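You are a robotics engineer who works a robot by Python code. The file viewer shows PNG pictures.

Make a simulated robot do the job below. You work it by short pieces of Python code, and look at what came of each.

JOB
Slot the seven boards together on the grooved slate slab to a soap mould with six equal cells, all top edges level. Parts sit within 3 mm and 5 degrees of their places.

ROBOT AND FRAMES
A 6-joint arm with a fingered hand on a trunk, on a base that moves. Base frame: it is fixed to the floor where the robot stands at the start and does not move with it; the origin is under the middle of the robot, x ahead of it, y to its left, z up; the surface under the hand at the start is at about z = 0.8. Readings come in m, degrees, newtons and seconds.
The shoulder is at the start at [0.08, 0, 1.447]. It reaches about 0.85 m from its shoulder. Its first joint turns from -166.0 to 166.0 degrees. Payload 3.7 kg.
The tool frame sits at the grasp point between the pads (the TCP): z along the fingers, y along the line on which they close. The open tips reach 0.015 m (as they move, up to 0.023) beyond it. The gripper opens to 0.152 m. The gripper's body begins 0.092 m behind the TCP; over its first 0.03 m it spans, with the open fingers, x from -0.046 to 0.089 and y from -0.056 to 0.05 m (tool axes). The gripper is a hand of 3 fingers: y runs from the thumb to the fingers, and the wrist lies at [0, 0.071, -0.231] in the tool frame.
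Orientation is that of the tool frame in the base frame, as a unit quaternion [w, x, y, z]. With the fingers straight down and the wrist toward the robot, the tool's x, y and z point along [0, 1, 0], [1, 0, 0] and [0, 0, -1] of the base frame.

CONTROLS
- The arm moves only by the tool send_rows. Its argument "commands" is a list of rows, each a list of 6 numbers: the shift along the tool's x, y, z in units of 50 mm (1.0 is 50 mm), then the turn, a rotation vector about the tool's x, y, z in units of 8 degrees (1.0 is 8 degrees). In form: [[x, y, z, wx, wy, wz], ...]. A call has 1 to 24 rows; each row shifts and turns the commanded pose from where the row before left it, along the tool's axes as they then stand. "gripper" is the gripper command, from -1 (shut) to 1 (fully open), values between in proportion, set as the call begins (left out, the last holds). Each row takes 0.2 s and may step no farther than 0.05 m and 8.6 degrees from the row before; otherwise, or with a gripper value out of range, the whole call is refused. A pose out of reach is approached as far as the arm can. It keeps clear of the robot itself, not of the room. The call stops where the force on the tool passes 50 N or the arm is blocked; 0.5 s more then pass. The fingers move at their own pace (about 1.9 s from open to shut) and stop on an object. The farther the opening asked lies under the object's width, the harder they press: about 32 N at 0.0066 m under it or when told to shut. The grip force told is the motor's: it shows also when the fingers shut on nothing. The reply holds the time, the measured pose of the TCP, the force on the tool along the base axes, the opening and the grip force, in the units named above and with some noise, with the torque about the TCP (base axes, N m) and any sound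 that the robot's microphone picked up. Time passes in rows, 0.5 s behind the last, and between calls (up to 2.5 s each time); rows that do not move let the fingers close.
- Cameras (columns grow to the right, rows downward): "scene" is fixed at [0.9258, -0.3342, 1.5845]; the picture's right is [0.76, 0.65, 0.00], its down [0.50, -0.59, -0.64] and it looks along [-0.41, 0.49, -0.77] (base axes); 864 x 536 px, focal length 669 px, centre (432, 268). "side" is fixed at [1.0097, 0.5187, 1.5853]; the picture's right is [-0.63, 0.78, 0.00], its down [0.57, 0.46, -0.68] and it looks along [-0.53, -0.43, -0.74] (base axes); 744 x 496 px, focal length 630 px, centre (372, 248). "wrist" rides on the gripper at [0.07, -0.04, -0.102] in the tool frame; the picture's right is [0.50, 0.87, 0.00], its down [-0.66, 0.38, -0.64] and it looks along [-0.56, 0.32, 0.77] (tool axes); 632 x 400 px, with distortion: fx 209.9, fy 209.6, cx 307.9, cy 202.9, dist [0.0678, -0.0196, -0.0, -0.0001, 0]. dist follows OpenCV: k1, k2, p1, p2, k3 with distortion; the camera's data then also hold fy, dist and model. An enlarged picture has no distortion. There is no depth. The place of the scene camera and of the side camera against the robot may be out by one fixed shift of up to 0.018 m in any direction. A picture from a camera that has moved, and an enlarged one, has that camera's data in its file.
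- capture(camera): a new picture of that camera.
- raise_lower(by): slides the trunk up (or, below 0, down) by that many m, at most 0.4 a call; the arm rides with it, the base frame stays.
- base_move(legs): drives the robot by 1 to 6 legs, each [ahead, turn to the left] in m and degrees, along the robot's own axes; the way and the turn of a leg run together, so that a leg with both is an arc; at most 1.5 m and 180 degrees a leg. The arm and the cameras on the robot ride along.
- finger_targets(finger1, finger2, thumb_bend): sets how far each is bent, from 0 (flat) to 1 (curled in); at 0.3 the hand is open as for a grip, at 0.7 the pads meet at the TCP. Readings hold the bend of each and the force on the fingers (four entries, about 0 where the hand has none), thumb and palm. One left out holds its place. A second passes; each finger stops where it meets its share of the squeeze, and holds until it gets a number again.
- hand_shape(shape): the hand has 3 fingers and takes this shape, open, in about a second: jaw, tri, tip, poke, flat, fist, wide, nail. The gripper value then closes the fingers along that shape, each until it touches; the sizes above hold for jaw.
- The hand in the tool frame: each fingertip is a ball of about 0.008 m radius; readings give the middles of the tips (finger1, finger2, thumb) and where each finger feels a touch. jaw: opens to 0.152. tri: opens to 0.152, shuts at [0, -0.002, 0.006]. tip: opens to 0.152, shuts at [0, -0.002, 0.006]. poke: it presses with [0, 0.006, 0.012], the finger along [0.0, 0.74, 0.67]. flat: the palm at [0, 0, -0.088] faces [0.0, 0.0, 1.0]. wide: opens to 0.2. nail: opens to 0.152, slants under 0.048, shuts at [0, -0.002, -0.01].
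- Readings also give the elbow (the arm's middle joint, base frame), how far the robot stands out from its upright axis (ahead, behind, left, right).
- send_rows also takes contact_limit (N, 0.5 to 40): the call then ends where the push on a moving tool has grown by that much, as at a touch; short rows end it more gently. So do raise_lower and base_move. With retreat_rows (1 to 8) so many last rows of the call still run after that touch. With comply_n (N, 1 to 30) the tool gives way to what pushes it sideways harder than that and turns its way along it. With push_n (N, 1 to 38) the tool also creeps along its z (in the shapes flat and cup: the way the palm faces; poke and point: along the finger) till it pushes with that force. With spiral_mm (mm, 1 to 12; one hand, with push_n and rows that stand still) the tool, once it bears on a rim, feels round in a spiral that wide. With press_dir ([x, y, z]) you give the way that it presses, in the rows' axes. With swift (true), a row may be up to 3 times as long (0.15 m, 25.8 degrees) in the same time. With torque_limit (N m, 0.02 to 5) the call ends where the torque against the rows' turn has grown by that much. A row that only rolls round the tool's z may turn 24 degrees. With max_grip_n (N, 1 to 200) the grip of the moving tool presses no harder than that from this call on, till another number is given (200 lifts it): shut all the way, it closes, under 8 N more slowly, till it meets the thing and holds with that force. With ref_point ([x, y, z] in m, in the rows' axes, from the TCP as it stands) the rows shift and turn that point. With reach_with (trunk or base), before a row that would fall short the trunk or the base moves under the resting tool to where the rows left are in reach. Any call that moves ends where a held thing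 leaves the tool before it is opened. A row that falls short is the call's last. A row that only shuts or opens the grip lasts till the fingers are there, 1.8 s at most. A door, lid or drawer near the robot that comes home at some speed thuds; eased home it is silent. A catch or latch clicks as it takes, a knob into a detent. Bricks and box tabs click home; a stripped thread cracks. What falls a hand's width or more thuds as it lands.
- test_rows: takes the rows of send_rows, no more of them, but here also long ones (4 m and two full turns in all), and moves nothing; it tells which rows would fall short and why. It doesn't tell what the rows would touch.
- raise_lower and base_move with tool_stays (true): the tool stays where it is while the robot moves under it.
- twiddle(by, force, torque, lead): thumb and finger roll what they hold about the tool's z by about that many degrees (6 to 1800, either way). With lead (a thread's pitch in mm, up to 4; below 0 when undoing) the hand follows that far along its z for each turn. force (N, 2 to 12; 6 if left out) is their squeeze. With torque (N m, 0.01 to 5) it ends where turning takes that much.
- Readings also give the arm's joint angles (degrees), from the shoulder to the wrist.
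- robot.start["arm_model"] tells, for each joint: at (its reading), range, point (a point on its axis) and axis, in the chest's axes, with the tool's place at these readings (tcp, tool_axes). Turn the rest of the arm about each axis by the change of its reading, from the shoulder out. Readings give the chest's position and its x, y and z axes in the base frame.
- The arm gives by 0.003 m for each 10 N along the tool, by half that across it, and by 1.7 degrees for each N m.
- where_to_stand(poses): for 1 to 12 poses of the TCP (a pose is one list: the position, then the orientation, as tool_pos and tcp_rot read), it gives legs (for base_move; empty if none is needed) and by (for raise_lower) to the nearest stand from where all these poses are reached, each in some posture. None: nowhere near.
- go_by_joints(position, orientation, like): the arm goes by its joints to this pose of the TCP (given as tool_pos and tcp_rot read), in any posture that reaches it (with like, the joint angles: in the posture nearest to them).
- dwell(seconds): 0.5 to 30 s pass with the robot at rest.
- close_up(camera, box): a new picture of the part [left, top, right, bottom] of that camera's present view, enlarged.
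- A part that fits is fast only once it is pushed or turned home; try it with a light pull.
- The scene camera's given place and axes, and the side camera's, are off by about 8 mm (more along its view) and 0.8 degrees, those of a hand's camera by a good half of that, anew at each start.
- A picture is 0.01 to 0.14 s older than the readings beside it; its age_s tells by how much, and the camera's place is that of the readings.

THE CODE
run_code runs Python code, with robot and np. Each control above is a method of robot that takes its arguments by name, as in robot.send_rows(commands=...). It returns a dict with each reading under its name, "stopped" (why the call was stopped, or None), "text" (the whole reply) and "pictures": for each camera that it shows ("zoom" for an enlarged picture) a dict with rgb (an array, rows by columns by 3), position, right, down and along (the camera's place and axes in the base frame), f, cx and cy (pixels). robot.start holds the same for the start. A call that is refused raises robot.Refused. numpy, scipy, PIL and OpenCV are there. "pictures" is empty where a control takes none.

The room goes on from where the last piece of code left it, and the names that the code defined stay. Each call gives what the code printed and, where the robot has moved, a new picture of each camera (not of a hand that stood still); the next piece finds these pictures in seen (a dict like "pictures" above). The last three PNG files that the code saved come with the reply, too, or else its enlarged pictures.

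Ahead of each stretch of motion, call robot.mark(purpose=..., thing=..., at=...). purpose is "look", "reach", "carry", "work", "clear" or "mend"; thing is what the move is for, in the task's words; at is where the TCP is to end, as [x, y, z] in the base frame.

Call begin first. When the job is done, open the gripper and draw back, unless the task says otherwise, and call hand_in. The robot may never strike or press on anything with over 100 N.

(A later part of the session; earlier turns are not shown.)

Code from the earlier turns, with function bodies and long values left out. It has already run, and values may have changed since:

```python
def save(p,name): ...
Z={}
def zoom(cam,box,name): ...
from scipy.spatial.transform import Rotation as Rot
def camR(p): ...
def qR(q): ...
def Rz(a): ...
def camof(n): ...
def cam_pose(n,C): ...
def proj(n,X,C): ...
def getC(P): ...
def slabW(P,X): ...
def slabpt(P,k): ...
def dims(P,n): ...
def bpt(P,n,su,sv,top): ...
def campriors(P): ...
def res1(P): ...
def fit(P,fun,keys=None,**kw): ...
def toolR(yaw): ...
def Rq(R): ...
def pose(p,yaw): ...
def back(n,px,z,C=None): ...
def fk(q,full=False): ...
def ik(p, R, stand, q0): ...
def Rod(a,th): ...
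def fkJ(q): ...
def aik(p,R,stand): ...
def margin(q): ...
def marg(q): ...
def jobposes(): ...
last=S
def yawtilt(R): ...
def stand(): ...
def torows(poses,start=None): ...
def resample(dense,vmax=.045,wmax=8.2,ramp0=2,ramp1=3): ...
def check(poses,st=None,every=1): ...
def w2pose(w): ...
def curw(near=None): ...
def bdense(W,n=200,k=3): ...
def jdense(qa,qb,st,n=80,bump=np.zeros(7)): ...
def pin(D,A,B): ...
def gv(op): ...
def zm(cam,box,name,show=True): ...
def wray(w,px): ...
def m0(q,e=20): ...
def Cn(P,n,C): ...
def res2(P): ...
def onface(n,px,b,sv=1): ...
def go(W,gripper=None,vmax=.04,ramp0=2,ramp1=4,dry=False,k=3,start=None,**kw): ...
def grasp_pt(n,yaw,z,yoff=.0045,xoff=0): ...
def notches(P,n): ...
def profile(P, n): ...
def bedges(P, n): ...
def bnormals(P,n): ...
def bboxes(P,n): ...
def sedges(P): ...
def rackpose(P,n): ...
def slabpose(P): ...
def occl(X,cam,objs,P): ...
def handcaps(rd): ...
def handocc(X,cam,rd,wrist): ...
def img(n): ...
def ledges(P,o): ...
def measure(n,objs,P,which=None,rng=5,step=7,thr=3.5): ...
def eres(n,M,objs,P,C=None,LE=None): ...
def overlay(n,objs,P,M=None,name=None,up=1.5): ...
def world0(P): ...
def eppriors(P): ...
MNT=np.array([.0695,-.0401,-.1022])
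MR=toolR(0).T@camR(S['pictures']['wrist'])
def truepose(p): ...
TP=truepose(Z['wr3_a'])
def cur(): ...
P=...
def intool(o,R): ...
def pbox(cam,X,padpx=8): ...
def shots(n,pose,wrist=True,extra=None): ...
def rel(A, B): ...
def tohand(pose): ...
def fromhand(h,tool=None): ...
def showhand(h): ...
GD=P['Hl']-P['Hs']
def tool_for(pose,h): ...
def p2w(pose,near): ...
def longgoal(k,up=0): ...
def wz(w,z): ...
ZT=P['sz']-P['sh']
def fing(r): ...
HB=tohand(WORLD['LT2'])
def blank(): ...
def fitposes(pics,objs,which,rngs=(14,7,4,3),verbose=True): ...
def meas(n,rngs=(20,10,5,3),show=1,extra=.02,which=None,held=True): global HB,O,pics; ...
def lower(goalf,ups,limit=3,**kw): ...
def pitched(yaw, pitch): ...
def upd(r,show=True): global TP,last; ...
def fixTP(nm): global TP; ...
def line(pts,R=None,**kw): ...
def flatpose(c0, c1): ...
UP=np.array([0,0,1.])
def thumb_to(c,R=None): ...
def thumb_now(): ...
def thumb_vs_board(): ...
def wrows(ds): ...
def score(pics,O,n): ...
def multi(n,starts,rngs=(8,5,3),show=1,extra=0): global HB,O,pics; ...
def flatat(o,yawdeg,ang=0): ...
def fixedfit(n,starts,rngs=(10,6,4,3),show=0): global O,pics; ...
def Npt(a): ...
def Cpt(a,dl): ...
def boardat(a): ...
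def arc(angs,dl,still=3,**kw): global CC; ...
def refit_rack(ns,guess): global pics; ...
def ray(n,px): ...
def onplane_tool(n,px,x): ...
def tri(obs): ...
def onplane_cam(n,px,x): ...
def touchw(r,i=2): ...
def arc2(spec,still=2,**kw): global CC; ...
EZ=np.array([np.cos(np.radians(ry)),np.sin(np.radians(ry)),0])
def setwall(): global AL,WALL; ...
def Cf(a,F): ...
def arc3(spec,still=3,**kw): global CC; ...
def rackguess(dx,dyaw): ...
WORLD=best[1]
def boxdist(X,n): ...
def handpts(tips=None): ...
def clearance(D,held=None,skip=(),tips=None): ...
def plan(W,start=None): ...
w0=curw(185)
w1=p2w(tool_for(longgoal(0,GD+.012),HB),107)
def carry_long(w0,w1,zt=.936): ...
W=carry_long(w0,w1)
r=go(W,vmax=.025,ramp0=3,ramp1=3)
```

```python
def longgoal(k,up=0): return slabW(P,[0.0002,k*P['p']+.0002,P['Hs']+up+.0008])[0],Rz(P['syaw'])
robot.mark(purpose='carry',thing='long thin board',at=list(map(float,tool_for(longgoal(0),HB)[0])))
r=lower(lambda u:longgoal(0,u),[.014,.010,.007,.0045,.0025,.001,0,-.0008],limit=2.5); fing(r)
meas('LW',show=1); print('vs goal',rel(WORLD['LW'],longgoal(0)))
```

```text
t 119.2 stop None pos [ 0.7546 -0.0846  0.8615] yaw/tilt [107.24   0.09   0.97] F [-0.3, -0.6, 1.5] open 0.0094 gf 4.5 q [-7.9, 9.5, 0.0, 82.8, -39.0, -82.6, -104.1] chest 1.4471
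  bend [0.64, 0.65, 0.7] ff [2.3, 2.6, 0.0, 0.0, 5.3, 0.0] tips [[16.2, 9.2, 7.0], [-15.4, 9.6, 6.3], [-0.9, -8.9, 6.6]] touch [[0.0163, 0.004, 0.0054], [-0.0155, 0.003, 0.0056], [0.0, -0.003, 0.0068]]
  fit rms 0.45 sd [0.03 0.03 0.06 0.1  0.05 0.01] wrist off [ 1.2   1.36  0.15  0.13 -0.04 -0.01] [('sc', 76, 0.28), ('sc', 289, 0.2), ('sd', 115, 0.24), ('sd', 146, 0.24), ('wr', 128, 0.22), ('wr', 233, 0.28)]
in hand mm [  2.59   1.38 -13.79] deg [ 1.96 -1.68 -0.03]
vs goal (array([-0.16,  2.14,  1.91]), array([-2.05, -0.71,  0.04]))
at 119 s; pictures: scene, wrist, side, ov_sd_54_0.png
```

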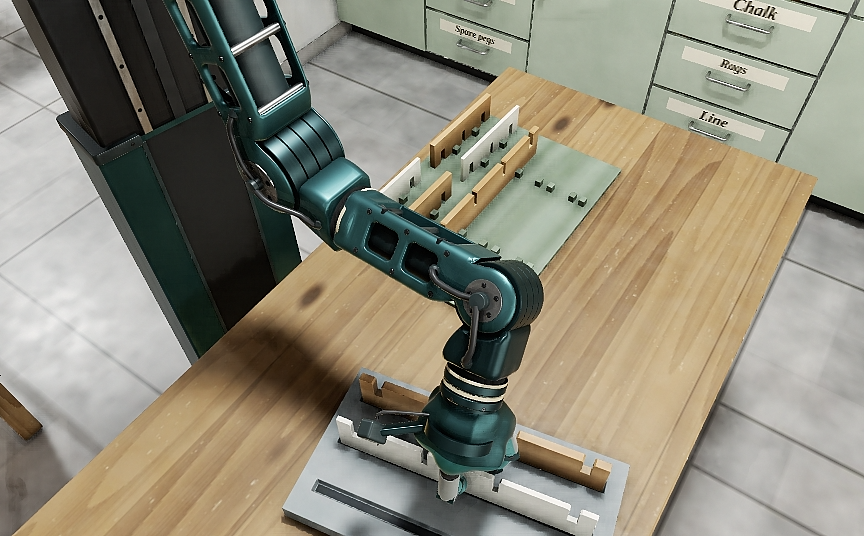

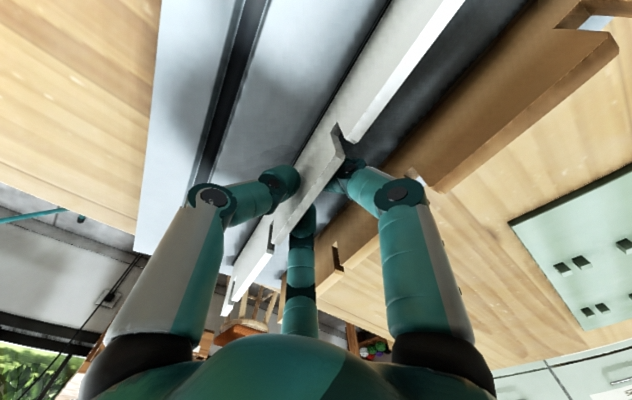

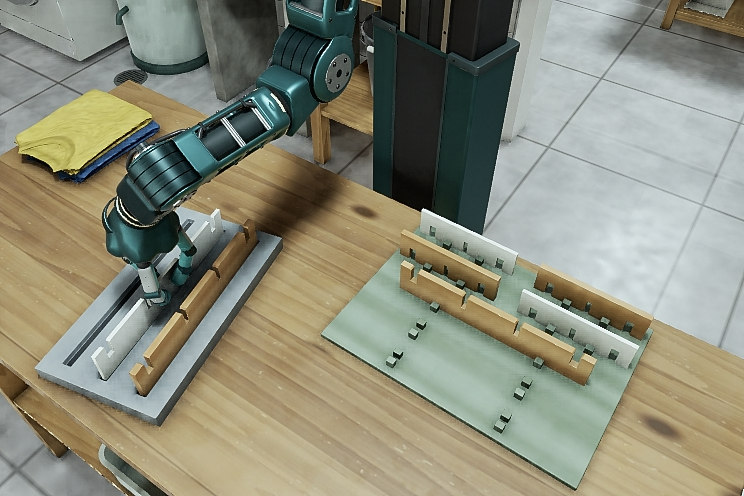

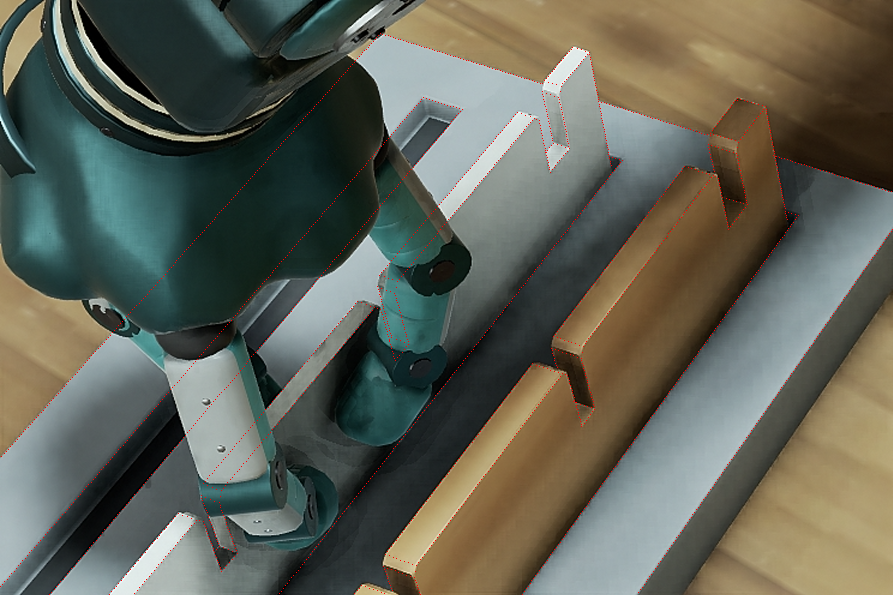

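```python
SU,SV=Rz(P['syaw'])[:,0],Rz(P['syaw'])[:,1]
r=upd(robot.send_rows(commands=wrows([-SU*.6-SV*.7,-SU*.5-SV*.7-UP*.3,-UP*.6,-UP*.6]),contact_limit=3)); fing(r)
meas('LW',show=1); print('vs goal',rel(WORLD['LW'],longgoal(0)))
```

```text
t 120.3 stop None pos [ 0.7561 -0.0861  0.8598] yaw/tilt [107.14   0.12   0.97] F [0.2, 0.0, 1.0] open 0.0093 gf 4.6 q [-7.6, 9.6, 0.0, 82.3, -39.0, -82.1, -104.0] chest 1.4471
  bend [0.65, 0.65, 0.7] ff [2.7, 2.7, 0.0, 0.0, 5.2, 0.0] tips [[15.6, 8.9, 6.0], [-15.4, 9.6, 6.3], [-0.9, -8.9, 6.6]] touch [[0.0167, 0.0027, 0.0069], [-0.0163, 0.0031, 0.0061], [-0.0002, -0.0028, 0.0068]]
  fit rms 0.89 sd [0.03 0.03 0.06 0.11 0.05 0.01] wrist off [ 4.14  5.75 -3.33  2.04 -1.04 -1.36] [('sc', 82, 0.19), ('sc', 277, 0.23), ('sd', 116, 0.23), ('sd', 143, 0.24), ('wr', 136, 0.54), ('wr', 227, 0.37)]
in hand mm [  1.85   1.79 -12.13] deg [ 0.27 -0.99 -0.02]
vs goal (array([-0.12, -0.06,  0.04]), array([-0.4 , -0.02, -0.08]))
at 120 s; pictures: scene, wrist, side, ov_sd_55_0.png
```

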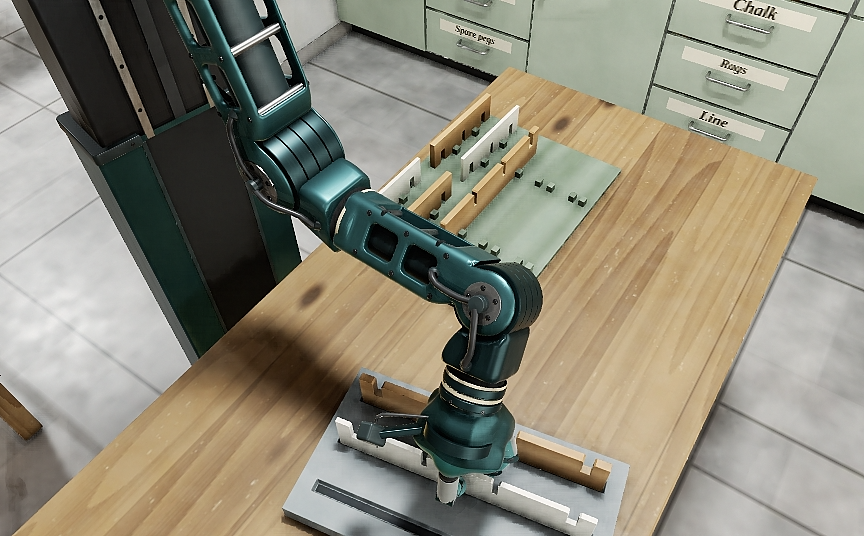

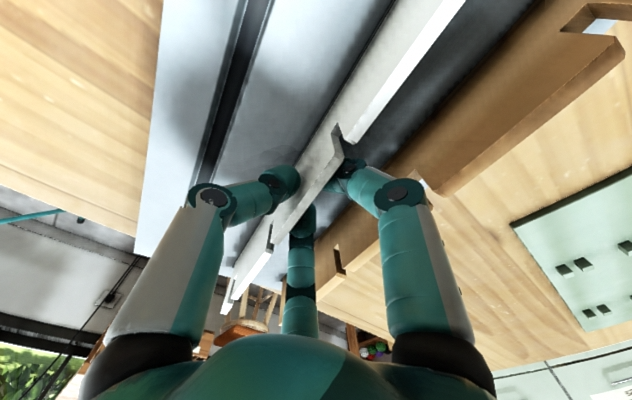

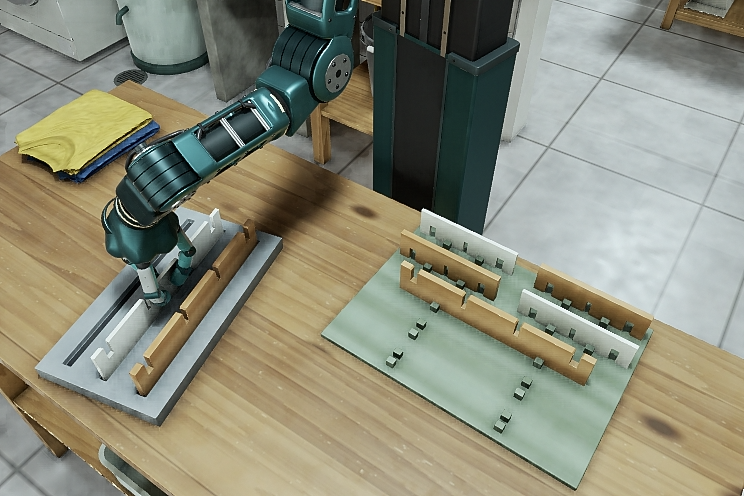

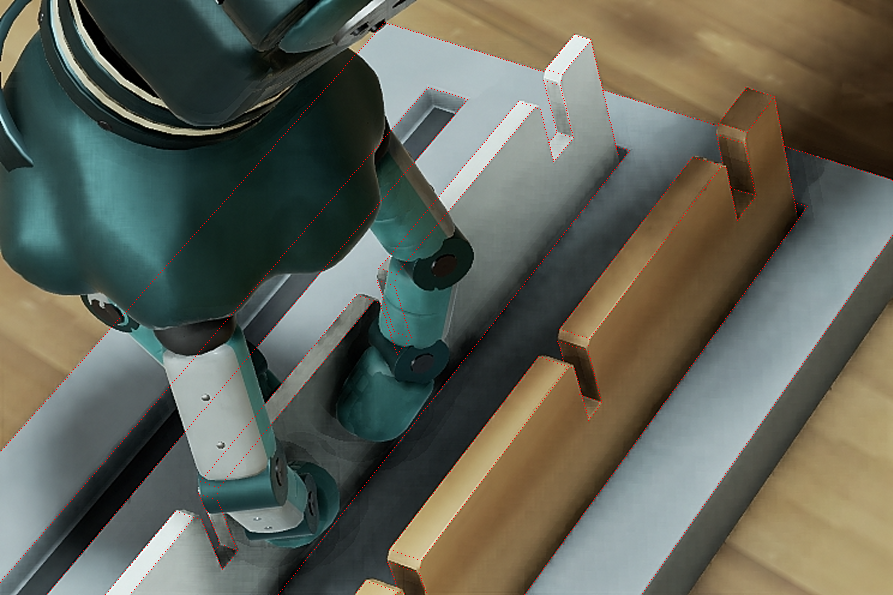

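```python
def fixTP(nm):
    global TP
    p=Z[nm]; R=camR(p); ex=np.array([P['ex_%d'%i] for i in range(6)])
    if np.linalg.norm(ex[:3])>.0035 or np.linalg.norm(ex[3:])>np.radians(.35): print('  (wrist fit not used)'); TP=(np.array(last['tool_pos']),TP[1]); return
    Rt=R@Rot.from_rotvec(ex[3:]).as_matrix()@MR.T
    pv=np.array(p['position'])+R@ex[:3]-Rt@MNT; TP=(.35*np.array(last['tool_pos'])+.65*pv,TP[1])
robot.mark(purpose='clear',thing='long thin board',at=[.755,-.086,.90])
r=upd(robot.finger_targets(finger1=.58,finger2=.58,thumb_bend=.58)); fing(r)
fixedfit('LW',[WORLD['LW']]); print('vs goal',rel(WORLD['LW'],longgoal(0)))
```

```text
t 121.5 stop None pos [ 0.7544 -0.0859  0.8586] yaw/tilt [107.2    0.12   1.04] F [-0.05, -0.14, 0.48] open 0.0204 gf 0.1 q [-7.6, 9.6, 0.0, 82.2, -39.0, -82.0, -104.0] chest 1.4471
  bend [0.61, 0.62, 0.67] ff [0.1, 0.1, 0.0, 0.0, 0.0, 0.1] tips [[21.5, 11.9, 6.4], [-20.3, 12.3, 5.8], [0.4, -16.0, 7.1]] touch None
  score 426
vs goal (array([-0.15, -0.37,  0.06]), array([-0.05, -0.01, -0.06]))
at 121 s; pictures: scene, wrist, side, none.png
```

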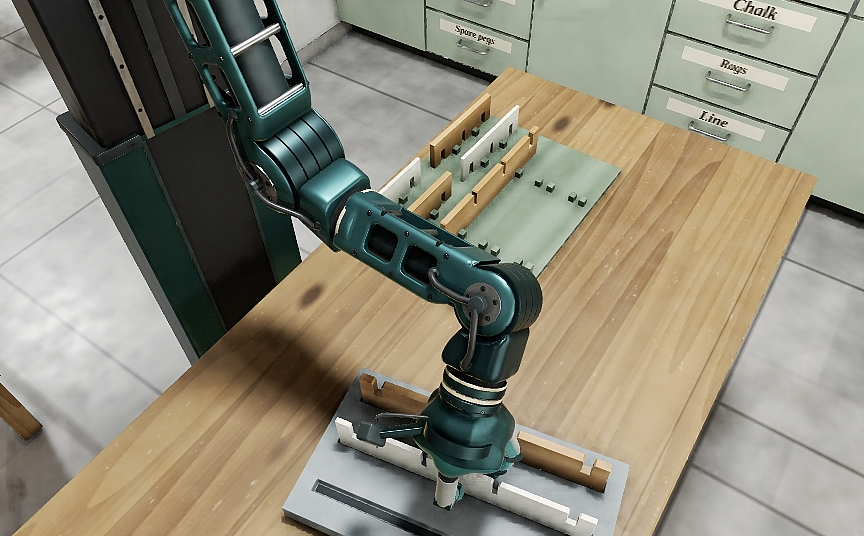

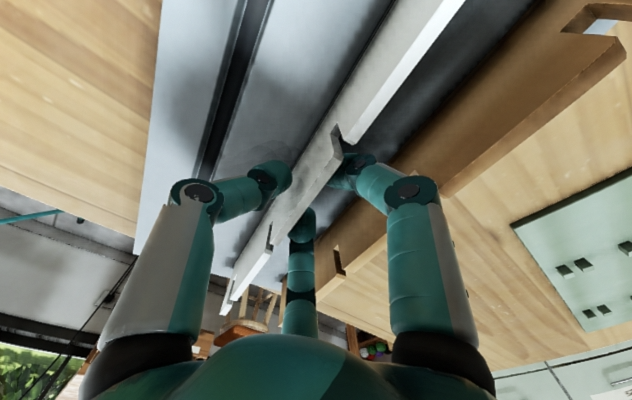

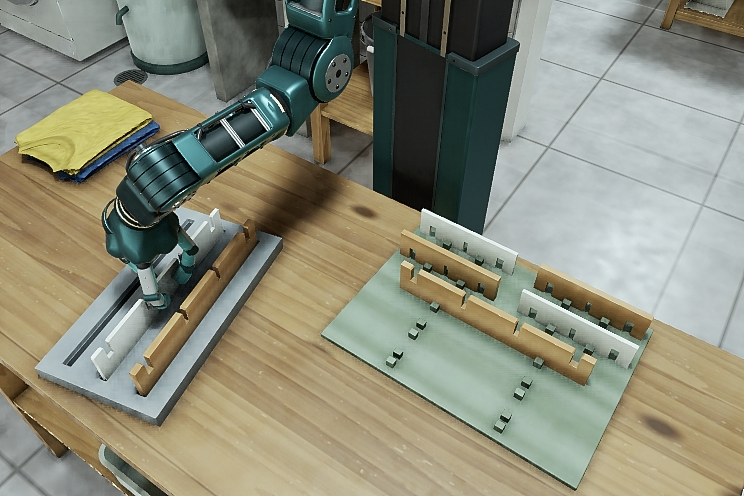

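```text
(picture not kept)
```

```python
for n,v in WORLD.items(): print(n,np.round(v[0],4),np.round(np.degrees(Rot.from_matrix(v[1]).as_rotvec()),2))
print(GD, ZT, HB)
```

```text
SW1 [0.3792 0.201  0.8584] [-0.06 -0.11 94.41]
ST1 [0.4389 0.2057 0.8585] [ 0.08 -0.02 94.44]
ST2 [0.363  0.4096 0.8585] [-0.06 -0.06 93.94]
SW2 [0.4227 0.4139 0.8585] [-0.01 -0.04 94.  ]
LT1 [0.4904 0.3146 0.8644] [-0.01 -0.02 94.44]
LT2 [ 0.7343 -0.0257  0.8737] [-0.05 -0.02 17.27]
LW [ 0.7526 -0.0853  0.8737] [-0.04 -0.02 17.18]
slab [ 0.7525 -0.0851  0.8236] [ 0.    0.   17.24]
0.00590743095091726 0.8000217115117702 (array([ 0.0018,  0.0018, -0.0121]), array([[-0.9999,  0.0004,  0.0172],
       [ 0.0005,  1.    ,  0.0048],
       [-0.0172,  0.0048, -0.9998]]))
at 121 s; pictures: none, as the robot has not moved
```

```python
r=robot.capture(camera='wrist'); print({k:r[k] for k in r if k in('time','bend','fingertips','finger forces','opening')})
fing(last)
w0=curw(107); o=WORLD['LT1'][0]
w1=np.array([o[0],o[1],o[2]+.036,184.44,0,0])
w0s=w0.copy()
a=wz(w0,.885); a2=wz(w0,.91); a3=wz(w0,.94)
b=wz(w0*.6+w1*.4,.945); c=wz(w0*.15+w1*.85,.94)
W=[a,a2,a3,b,c,wz(w1,.925),w1]
for w in W: w[4:]=0
clearance(plan(W)); poses=go(W,dry=True,vmax=.045,ramp0=3,ramp1=3)
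```

```text
{}
  bend [0.61, 0.62, 0.67] ff [0.1, 0.1, 0.0, 0.0, 0.0, 0.1] tips [[21.5, 11.9, 6.4], [-20.3, 12.3, 5.8], [0.4, -16.0, 7.1]] touch None
  clearance mm: {'hand-LT1': (np.float64(20.9), 99), 'hand-LT2': (np.float64(24.2), 0), 'hand-LW': (np.float64(-1.6), 6), 'hand-slab': (np.float64(18.4), 0)} of 100
Traceback (most recent call last):
  File "code21", line 7, in go
    check(poses);
    ~~~~~^^^^^^^
  File "code13", line 37, in check
    q=aik(p,R,st); print(i,np.round(p,3),np.round(yawtilt(R)),None if q is None else np.round(q),round(marg(q)))
  File "code11", line 12, in aik
    R3=Rz(az)@Rod(np.array([0,-1.,0]),q2+q4)
              ~~~^^^^^^^^^^^^^^^^^^^^^^^^^^^
  File "code10", line 6, in Rod
    K=np.array([[0,-a[2],a[1]],[a[2],0,-a[0]],[-a[1],a[0],0]]); return np.eye(3)+np.sin(th)*K+(1-np.cos(th))*K@K
                                                                                 ~~~~~~~~~~^~
ValueError: operands could not be broadcast together with shapes (6,) (3,3)
at 121 s; pictures: none, as the robot has not moved
```

```python
a1=np.arctan2(0.0351,0.3414); a2=np.arctan2(-0.0351,0.2616)
print(aik(*cur(),stand()), last['joint angles'])
def path_out(w0,w1,zt=.94,zc=.91):
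    Ws=[wz(w0,w0[2]+.026),wz(w0,zc),wz(w0,zt),wz(w0*.6+w1*.4,zt+.005),wz(w0*.15+w1*.85,zt),wz(w1,w1[2]+.025),w1.copy()]
    for w in Ws: w[4:]=0
    return Ws
w0=curw(107); o=WORLD['LT1'][0]
w1=np.array([o[0],o[1],o[2]+.036,184.44,0,0])
W=path_out(w0,w1)
clearance(plan(W)); poses=go(W,dry=True,vmax=.045,ramp0=3,ramp1=3)
print(w0)
```

```text
[  -7.5855    9.3659    0.       82.4068  -39.0384  -82.0318 -103.997 ] [-7.6, 9.6, 0.0, 82.2, -39.0, -82.0, -104.0]
  clearance mm: {'hand-LT1': (np.float64(20.9), 99), 'hand-LT2': (np.float64(24.2), 0), 'hand-LW': (np.float64(-1.6), 6), 'hand-slab': (np.float64(18.4), 0)} of 100
0 [ 0.754 -0.086  0.869] [107.   0.   1.] [  -7.    9.    0.   85.  -39.  -84. -105.] 31
1 [ 0.754 -0.086  0.891] [107.   0.   0.] [  -7.    9.    0.   91.  -38.  -87. -108.] 28
2 [ 0.753 -0.084  0.923] [108.   0.   0.] [  -8.    9.    0.   97.  -38.  -92. -113.] 23
3 [ 0.731 -0.051  0.937] [114.   0.   0.] [ -13.    5.    0.  106.  -38.  -95. -116.] 20
4 [ 0.707 -0.015  0.941] [121.   0.   0.] [ -20.    1.    0.  111.  -38.  -96. -117.] 19
5 [0.684 0.021 0.943] [128.   0.   0.] [ -28.   -2.    0.  115.  -39.  -98. -117.] 17
6 [0.66  0.057 0.943] [135.   0.   0.] [ -37.   -5.    0.  118.  -39.  -99. -116.] 16
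7 [0.636 0.093 0.943] [142.   0.   0.] [ -46.   -6.    0.  119.  -40. -100. -114.] 15
8 [0.613 0.129 0.943] [149.   0.   0.] [ -55.   -6.    0.  119.  -40. -101. -112.] 14
9 [0.589 0.165 0.942] [156.   0.   0.] [ -64.   -5.    0.  118.  -41. -102. -111.] 13
10 [0.565 0.201 0.94 ] [163.   0.   0.] [ -72.   -3.    0.  115.  -41. -102. -110.] 13
11 [0.542 0.237 0.937] [169.   0.   0.] [ -79.   -1.    0.  112.  -41. -102. -109.] 13
12 [0.518 0.273 0.933] [176.   0.   0.] [ -84.    3.    0.  107.  -40. -100. -109.] 15
13 [0.501 0.299 0.924] [-179.    0.    0.] [ -88.    5.    0.  102.  -40.  -97. -108.] 18
14 [0.492 0.312 0.911] [-176.    0.    0.] [ -90.    6.    0.   98.  -39.  -94. -107.] 21
15 [0.49  0.315 0.9  ] [-176.    0.    0.] [ -90.    6.    0.   95.  -39.  -92. -106.] 23
every row is in reach
fingertips at the last pose, as now bent (base frame): [[0.481, 0.294, 0.897], [0.478, 0.336, 0.897], [0.508, 0.317, 0.896]]
[  0.7544  -0.0859   0.8586 107.1959   0.1231   1.0365]
at 121 s; pictures: scene, wrist, side
```

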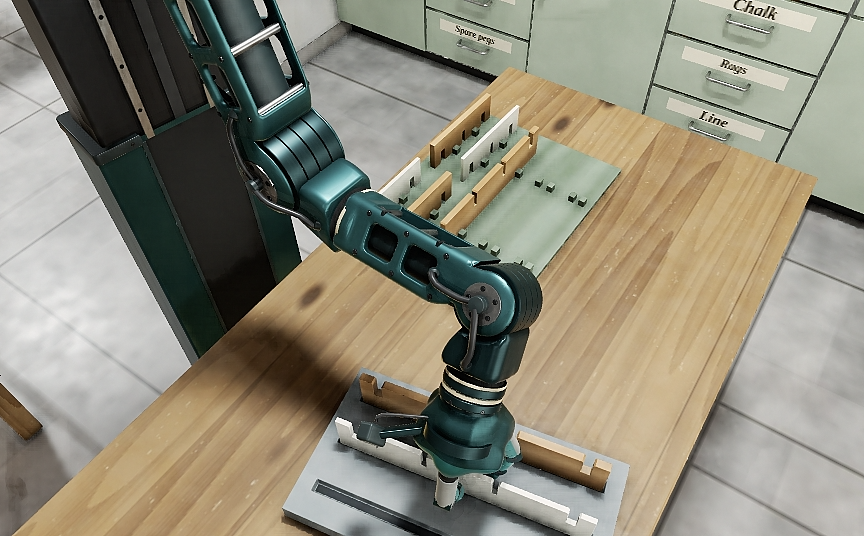

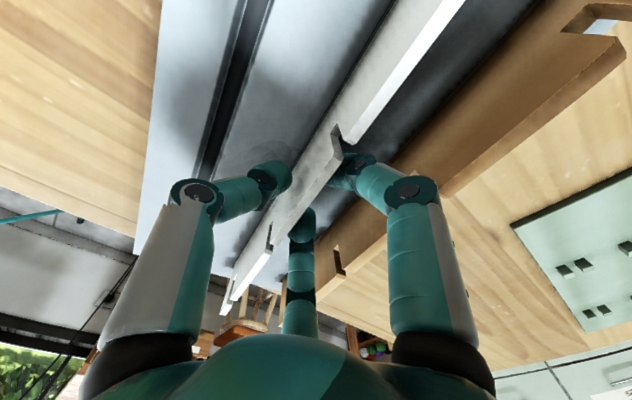

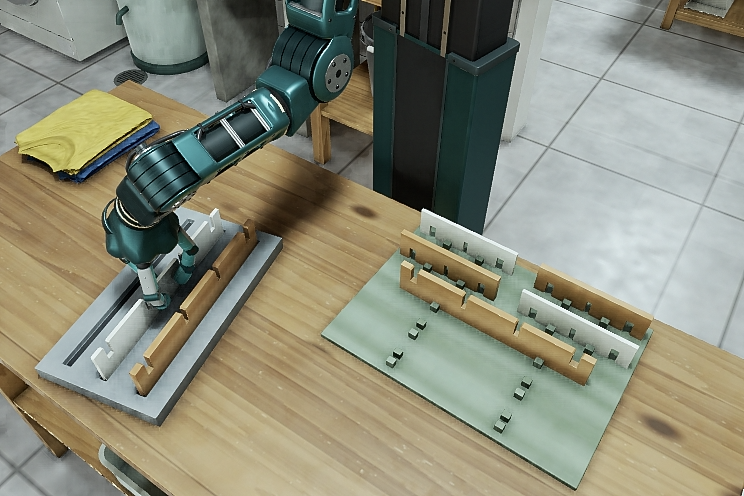

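```python
W=path_out(w0,w1)
ty=cur()[1][:,1]
W=[wz(w0,w0[2]+.006)]+W
for w in W[:4]: w[:2]+=ty[:2]*.002
clearance(plan(W))
robot.mark(purpose='reach',thing='third long board',at=[float(v) for v in w1[:3]])
r=go(W,vmax=.045,ramp0=4,ramp1=3); fing(r)
pics=shots('LT1',WORLD['LT1']); O=fitposes(pics,WORLD,['LT1'],rngs=(10,5,3)); print(rel(O['LT1'],WORLD['LT1'])); overlay(pics[-2],O,P,up=1.2)
```

```text
clearance mm: {'hand-LT1': (np.float64(20.9), 99), 'hand-LT2': (np.float64(23.8), 3), 'hand-LW': (np.float64(-1.6), 0), 'hand-slab': (np.float64(18.4), 0)} of 100
t 125.2 stop None pos [0.4909 0.3156 0.9019] yaw/tilt [-175.69   -0.12   -0.11] F [0.2, 0.7, 0.9] open 0.0415 gf 0.0 q [-90.0, 6.7, 0.0, 95.3, -39.1, -92.6, -105.6] chest 1.4471
  bend [0.57, 0.57, 0.57] ff [0.0, 0.0, 0.0, 0.0, 0.0, 0.0] tips [[27.9, 16.6, 6.3], [-27.3, 15.6, 6.5], [-0.6, -32.6, 6.1]] touch None
  fit rms 0.34 sd [0.05 0.03 0.08 0.04 0.04 0.02] wrist off [-0.21  2.42  1.2   0.12 -0.02 -0.01] [('sc', 367, 0.25), ('sc', 226, 0.01), ('sd', 291, 0.25), ('sd', 301, 0.26), ('wr', 172, 0.26), ('wr', 180, 0.23)]
(array([0.03, 0.05, 0.01]), array([-0.07,  0.01,  0.02]))
at 125 s; pictures: scene, wrist, side, ov_wr_57_0.png
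```

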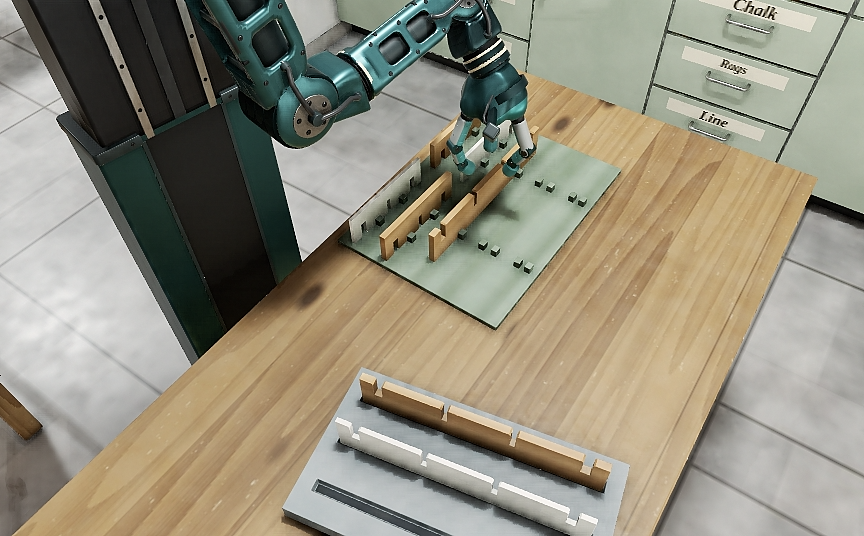

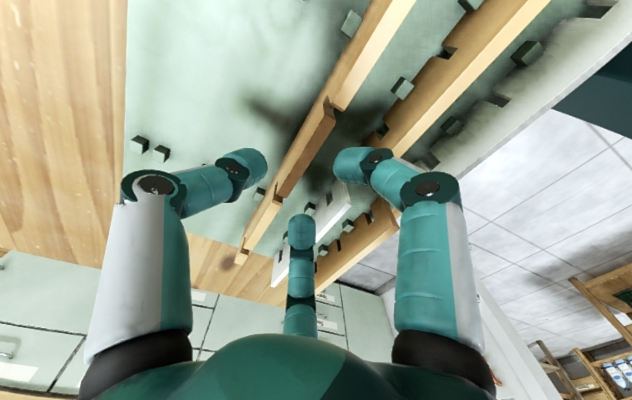

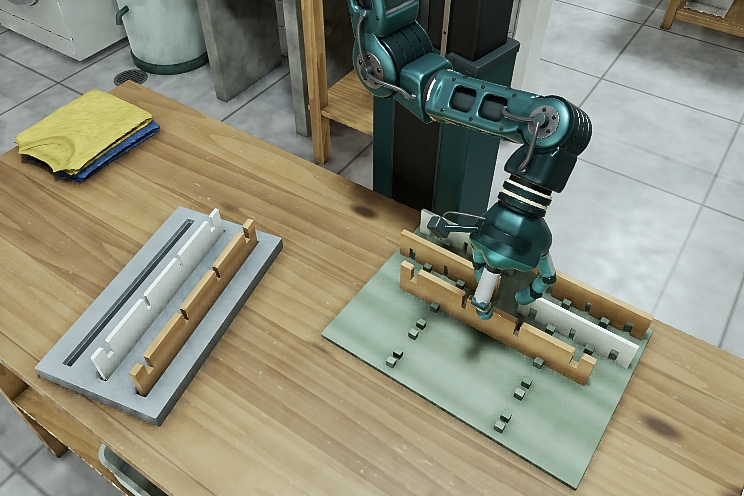

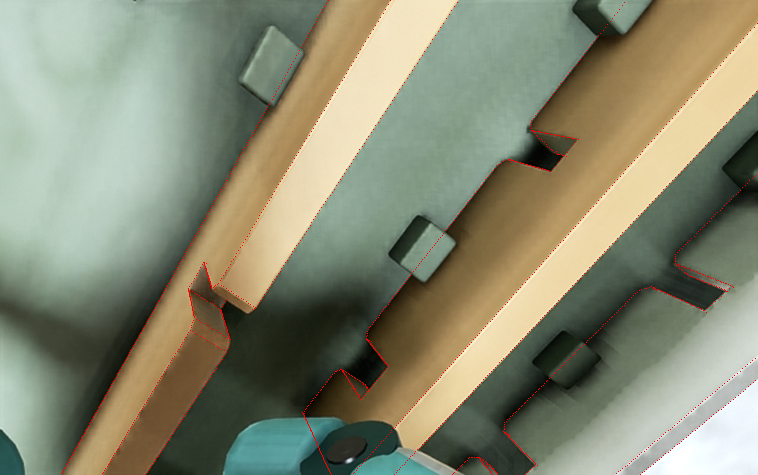

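```python
WORLD.update(O); fixTP(pics[-1]); showhand(tohand(WORLD['LT1']))
o=WORLD['LT1'][0]
w1=np.array([o[0],o[1],o[2]-.0125,184.45,0,0])
robot.mark(purpose='reach',thing='third long board',at=[float(v) for v in w1[:3]])
r=go([wz(w1,o[2]+.02),wz(w1,o[2]+.005),w1],gripper=gv(.046),max_grip_n=5,vmax=.02,ramp0=1,ramp1=2,contact_limit=None) if False else go([wz(w1,o[2]+.02),wz(w1,o[2]+.005),w1],gripper=gv(.046),max_grip_n=5,vmax=.02,ramp0=1,ramp1=2)
fing(r); meas('LT1',held=False,rngs=(10,5,3),show=0)
```

```text
in hand mm [ 2.18 -0.01 37.39] deg [ 0.21  0.11 -0.15]
t 126.3 stop None pos [0.4919 0.3131 0.8518] yaw/tilt [-175.73   -0.13   -0.06] F [-0.5, -0.4, 0.4] open 0.0447 gf 0.0 q [-89.8, 6.4, 0.0, 84.9, -39.3, -84.1, -99.0] chest 1.4471
  bend [0.58, 0.58, 0.58] ff [0.1, 0.0, 0.1, 0.0, 0.1, 0.0] tips [[26.2, 15.7, 5.5], [-26.5, 15.8, 6.4], [0.6, -31.2, 6.5]] touch None
  fit rms 0.34 sd [0.05 0.03 0.07 0.04 0.05 0.02] wrist off [-1.05  1.37  0.98 -0.   -0.02 -0.02] [('sc', 287, 0.24), ('sc', 192, 0.24), ('sd', 268, 0.26), ('sd', 274, 0.26), ('wr', 174, 0.27), ('wr', 304, 0.24)]
in hand mm [ -0.63   1.14 -12.39] deg [ 0.18  0.06 -0.18]
at 126 s; pictures: scene, wrist, side, none.png
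```

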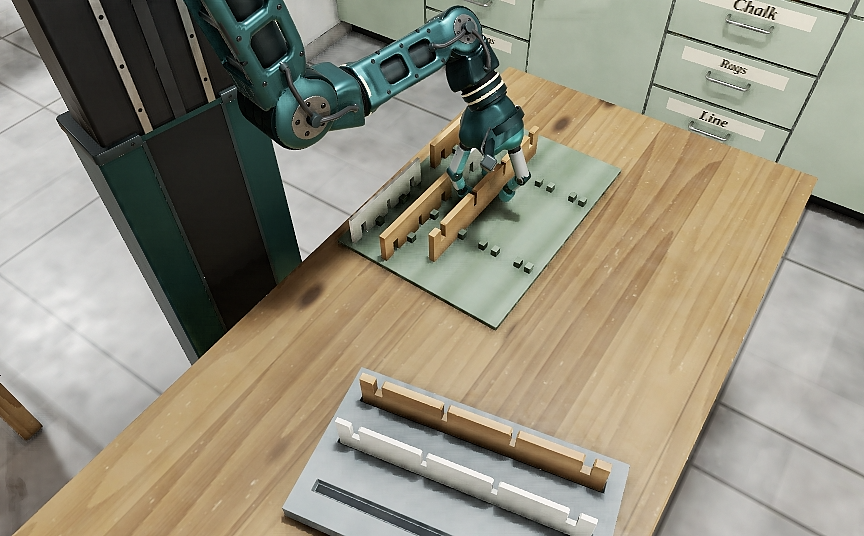

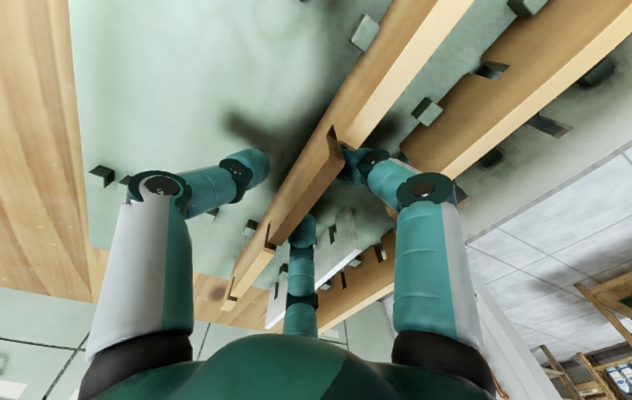

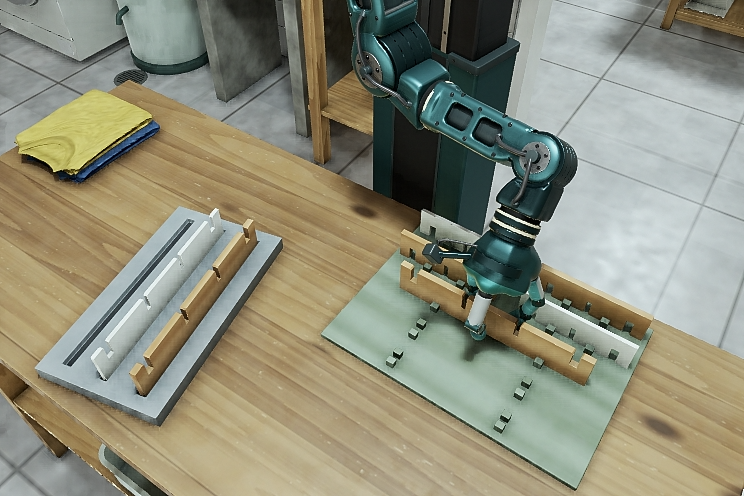

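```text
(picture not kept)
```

```python
robot.mark(purpose='reach',thing='third long board',at=[float(v) for v in cur()[0]])
r=robot.finger_targets(finger1=.612,finger2=.612,thumb_bend=.70); fing(r)
r=upd(robot.dwell(seconds=1.9)); fing(r)
meas('LT1',held=False,rngs=(10,5,3),show=0)
w0=curw(184); w1=p2w(tool_for(longgoal(-1,.019),HB),107); print(w0,w1)
Wc=carry_long(w0,w1); clearance(plan(Wc),held='LT1'); poses=go(Wc,dry=True,vmax=.03,ramp0=3,ramp1=4); print(len(poses))
```

```text
bend [0.61, 0.61, 0.65] ff [0.0, 0.3, 0.1, 0.0, 0.0, 0.1] tips [[22.6, 12.3, 5.9], [-21.8, 12.4, 6.7], [-0.2, -24.7, 10.1]] touch None
t 129.5 stop None pos [0.4918 0.3127 0.8516] yaw/tilt [-175.73   -0.13   -0.05] F [0.12, 0.03, -0.07] open 0.0169 gf 5.0 q [-89.8, 6.3, 0.0, 85.0, -39.3, -84.1, -99.0] chest 1.4471
  bend [0.61, 0.6, 0.7] ff [2.8, 2.6, 0.0, 0.0, 5.4, 0.1] tips [[22.6, 12.3, 5.9], [-22.7, 12.8, 6.4], [0.1, -8.9, 6.7]] touch [[0.0216, 0.0057, 0.0055], [-0.0227, 0.007, 0.005], [0.0004, -0.0039, 0.0067]]
  fit rms 0.38 sd [0.05 0.04 0.07 0.04 0.05 0.02] wrist off [-1.06  1.4   0.78  0.04 -0.02 -0.05] [('sc', 280, 0.23), ('sc', 181, 0.22), ('sd', 255, 0.26), ('sd', 269, 0.26), ('wr', 125, 0.34), ('wr', 269, 0.26)]
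in hand mm [ -1.24   2.29 -12.58] deg [ 0.13  0.05 -0.23]
[  0.4915   0.3135   0.8518 184.2701  -0.1284  -0.0497] [  0.7704  -0.1465   0.8801 107.0166  -0.1316  -0.0514]
  clearance mm: {'hand-ST1': (np.float64(23.7), 0), 'hand-SW2': (np.float64(25.7), 0), 'board-LT2': (np.float64(19.3), 67), 'board-LW': (np.float64(15.9), 75), 'board-slab': (np.float64(13.9), 99)} of 100
0 [0.492 0.313 0.859] [-176.   -0.   -0.] [ -90.    6.    0.   87.  -39.  -85. -100.] 30
1 [0.493 0.312 0.873] [-176.   -0.   -0.] [ -90.    6.    0.   90.  -39.  -88. -102.] 27
2 [0.496 0.306 0.894] [-176.   -0.   -0.] [ -89.    5.    0.   96.  -39.  -91. -105.] 24
3 [0.506 0.29  0.916] [-178.   -0.   -0.] [ -87.    3.    0.  103.  -39.  -95. -109.] 20
4 [0.519 0.268 0.928] [179.  -0.  -0.] [ -84.    1.    0.  108.  -39.  -97. -111.] 18
5 [0.534 0.244 0.933] [175.  -0.  -0.] [ -80.   -1.    0.  112.  -39.  -99. -112.] 16
6 [0.549 0.219 0.935] [171.  -0.  -0.] [ -76.   -3.    0.  115.  -40.  -99. -112.] 16
7 [0.564 0.194 0.936] [166.  -0.  -0.] [ -71.   -5.    0.  117.  -40.  -99. -112.] 16
8 [0.579 0.169 0.936] [161.  -0.  -0.] [ -66.   -7.    0.  118.  -40.  -99. -112.] 16
9 [0.594 0.145 0.936] [156.  -0.  -0.] [ -60.   -8.    0.  119.  -39.  -99. -113.] 16
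10 [0.609 0.12  0.936] [151.  -0.  -0.] [ -54.   -8.    0.  120.  -39.  -98. -113.] 17
11 [0.624 0.095 0.936] [146.  -0.  -0.] [ -48.   -8.    0.  120.  -39.  -98. -114.] 17
12 [0.639 0.07  0.936] [140.  -0.  -0.] [ -41.   -8.    0.  119.  -38.  -97. -115.] 18
13 [0.654 0.046 0.936] [136.  -0.  -0.] [ -35.   -7.    0.  118.  -38.  -96. -116.] 19
14 [0.669 0.021 0.936] [131.  -0.  -0.] [ -29.   -6.    0.  117.  -38.  -95. -117.] 20
15 [ 0.684 -0.004  0.936] [126.  -0.  -0.] [ -23.   -4.    0.  115.  -37.  -95. -118.] 20
16 [ 0.699 -0.028  0.936] [122.  -0.  -0.] [ -18.   -2.    0.  113.  -37.  -94. -119.] 21
17 [ 0.714 -0.053  0.936] [118.  -0.  -0.] [ -13.    1.    0.  110.  -37.  -93. -120.] 22
18 [ 0.729 -0.078  0.935] [115.  -0.  -0.] [  -8.    4.    0.  106.  -36.  -92. -120.] 23
19 [ 0.744 -0.103  0.933] [112.  -0.  -0.] [  -4.    7.    0.  102.  -36.  -90. -120.] 25
20 [ 0.759 -0.127  0.928] [109.  -0.  -0.] [  -0.   10.    0.   97.  -36.  -88. -120.] 27
21 [ 0.768 -0.142  0.914] [107.  -0.  -0.] [   2.   12.    0.   92.  -36.  -85. -118.] 30
22 [ 0.77  -0.146  0.897] [107.  -0.  -0.] [   2.   12.    0.   87.  -36.  -81. -116.] 34
23 [ 0.77  -0.147  0.886] [107.  -0.  -0.] [   2.   12.    0.   85.  -36.  -79. -114.] 36
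24 [ 0.77  -0.147  0.88 ] [107.  -0.  -0.] [   2.   12.    0.   84.  -36.  -78. -113.] 37
25
at 129 s; pictures: scene, wrist, side, none.png
```

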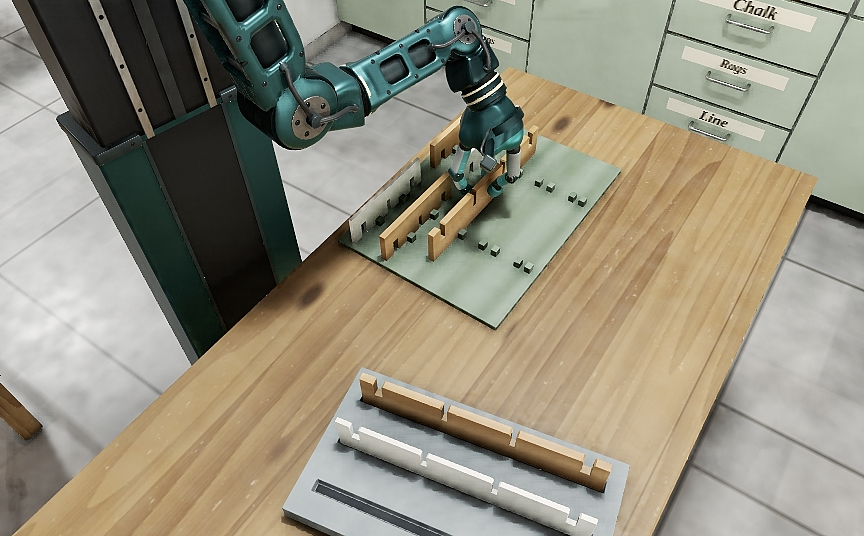

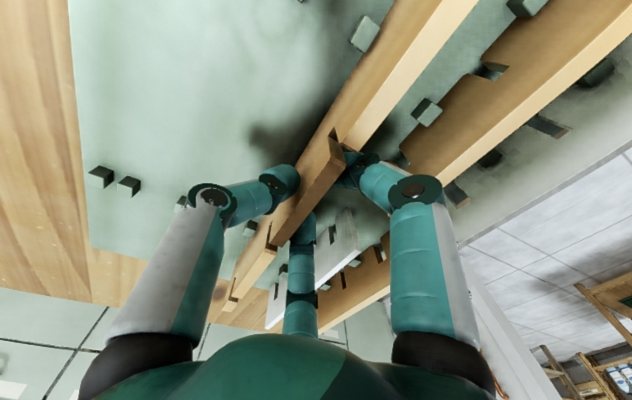

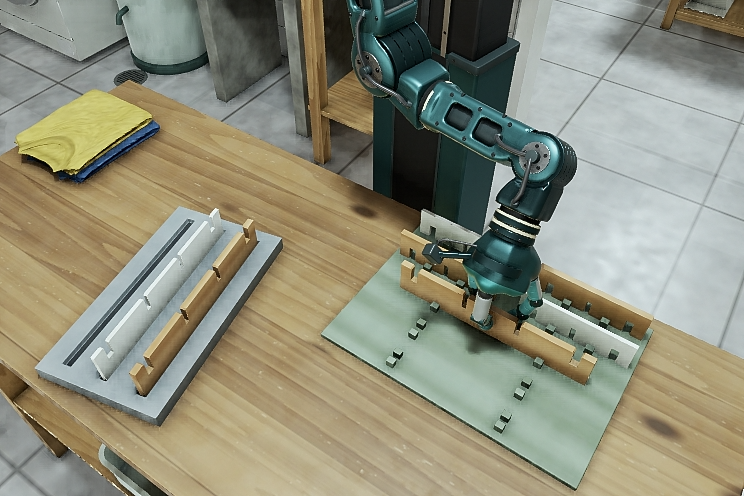

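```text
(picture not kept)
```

```python
robot.mark(purpose='carry',thing='third long board',at=[float(v) for v in w1[:3]])
r=upd(robot.send_rows(commands=wrows([[0,0,3],[0,0,6],[0,0,9],[0,0,10],[0,0,8]]))); fing(r)
meas('LT1',rngs=(10,5,3),show=0)
assert min(r['finger forces'][:2])>1.5 and abs(HB[0][2]+.0125)<.003
w0=curw(184); w1=p2w(tool_for(longgoal(-1,.019),HB),107)
Wc=carry_long(w0,w1)[1:]; clearance(plan(Wc),held='LT1')
for vm in (.025,.027,.029):
    n_=len(resample(bdense([w0]+Wc),vmax=vm,ramp0=2,ramp1=4))
    if n_<=24: break
print(vm,n_)
r=go(Wc,vmax=vm,ramp0=2,ramp1=4); fing(r)
meas('LT1',show=1); print('vs goal',rel(WORLD['LT1'],longgoal(-1,0)))
```

```text
t 130.8 stop None pos [0.4922 0.3129 0.8882] yaw/tilt [-175.71   -0.12   -0.12] F [-0.1, 0.0, -1.2] open 0.0169 gf 5.8 q [-89.8, 6.0, 0.0, 93.3, -39.0, -90.3, -104.0] chest 1.4471
  bend [0.61, 0.6, 0.7] ff [2.8, 2.6, 0.1, 0.1, 5.3, 0.0] tips [[22.6, 12.3, 5.9], [-22.7, 12.8, 6.4], [0.1, -8.9, 6.7]] touch [[0.0212, 0.0062, 0.006], [-0.0228, 0.0068, 0.0062], [0.0007, -0.0044, 0.0063]]
  fit rms 0.33 sd [0.05 0.04 0.08 0.04 0.05 0.02] wrist off [ 0.22  1.06  0.73  0.11 -0.02  0.03] [('sc', 284, 0.24), ('sc', 185, 0.25), ('sd', 259, 0.25), ('sd', 269, 0.25), ('wr', 159, 0.27), ('wr', 277, 0.24)]
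in hand mm [ -0.89   2.25 -12.56] deg [-0.39  0.1  -0.25]
  clearance mm: {'board-LT2': (np.float64(19.3), 59), 'board-LW': (np.float64(15.8), 69), 'board-slab': (np.float64(13.9), 99)} of 100
0.029 24
t 136.1 stop None pos [ 0.7722 -0.1486  0.8828] yaw/tilt [107.27   0.55  -0.27] F [-0.2, 0.2, -2.0] open 0.0169 gf 5.0 q [2.0, 12.1, 0.0, 83.7, -36.9, -78.2, -113.4] chest 1.4471
  bend [0.61, 0.6, 0.7] ff [2.7, 2.4, 0.0, 0.0, 5.3, 0.1] tips [[22.6, 12.3, 5.9], [-22.7, 12.8, 6.4], [-0.4, -9.5, 6.8]] touch [[0.022, 0.0058, 0.0065], [-0.0227, 0.008, 0.0064], [0.0006, -0.0037, 0.0059]]
  fit rms 0.32 sd [0.05 0.06 0.07 0.06 0.04 0.02] wrist off [1.38 1.09 0.81 0.03 0.05 0.09] [('sc', 59, 0.07), ('sc', 13, 0.66), ('sd', 182, 0.23), ('sd', 201, 0.23), ('wr', 156, 0.24), ('wr', 276, 0.25)]
in hand mm [ -1.2    2.25 -12.66] deg [-0.9   0.34 -0.52]
vs goal (array([ 1.48, -1.13, 21.54]), array([0.34, 0.08, 0.54]))
at 136 s; pictures: scene, wrist, side, none.png, ov_sd_61_0.png
```

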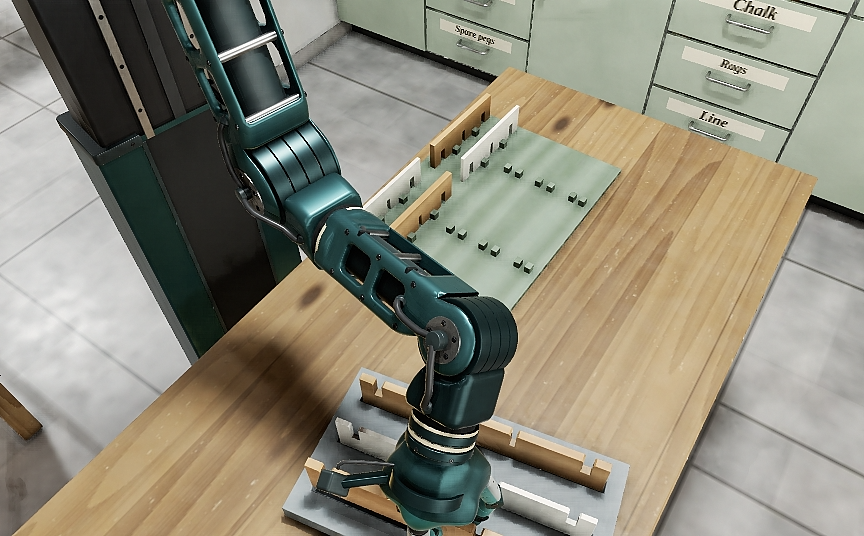

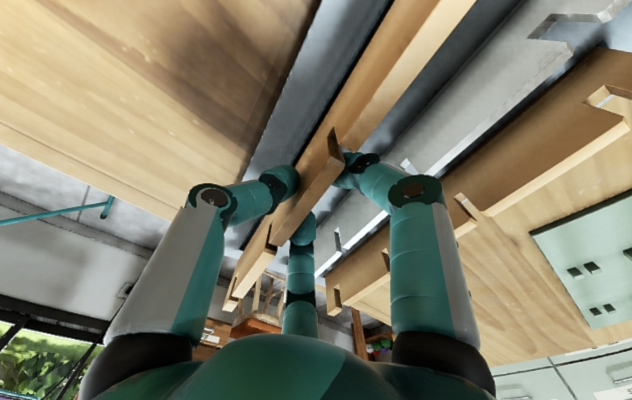

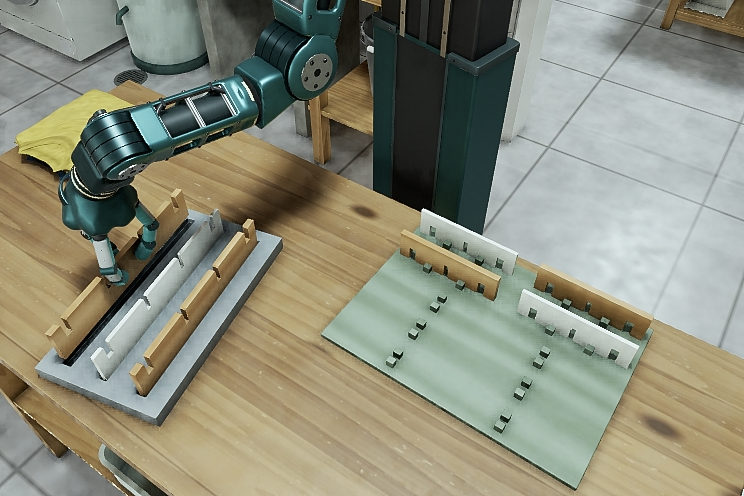

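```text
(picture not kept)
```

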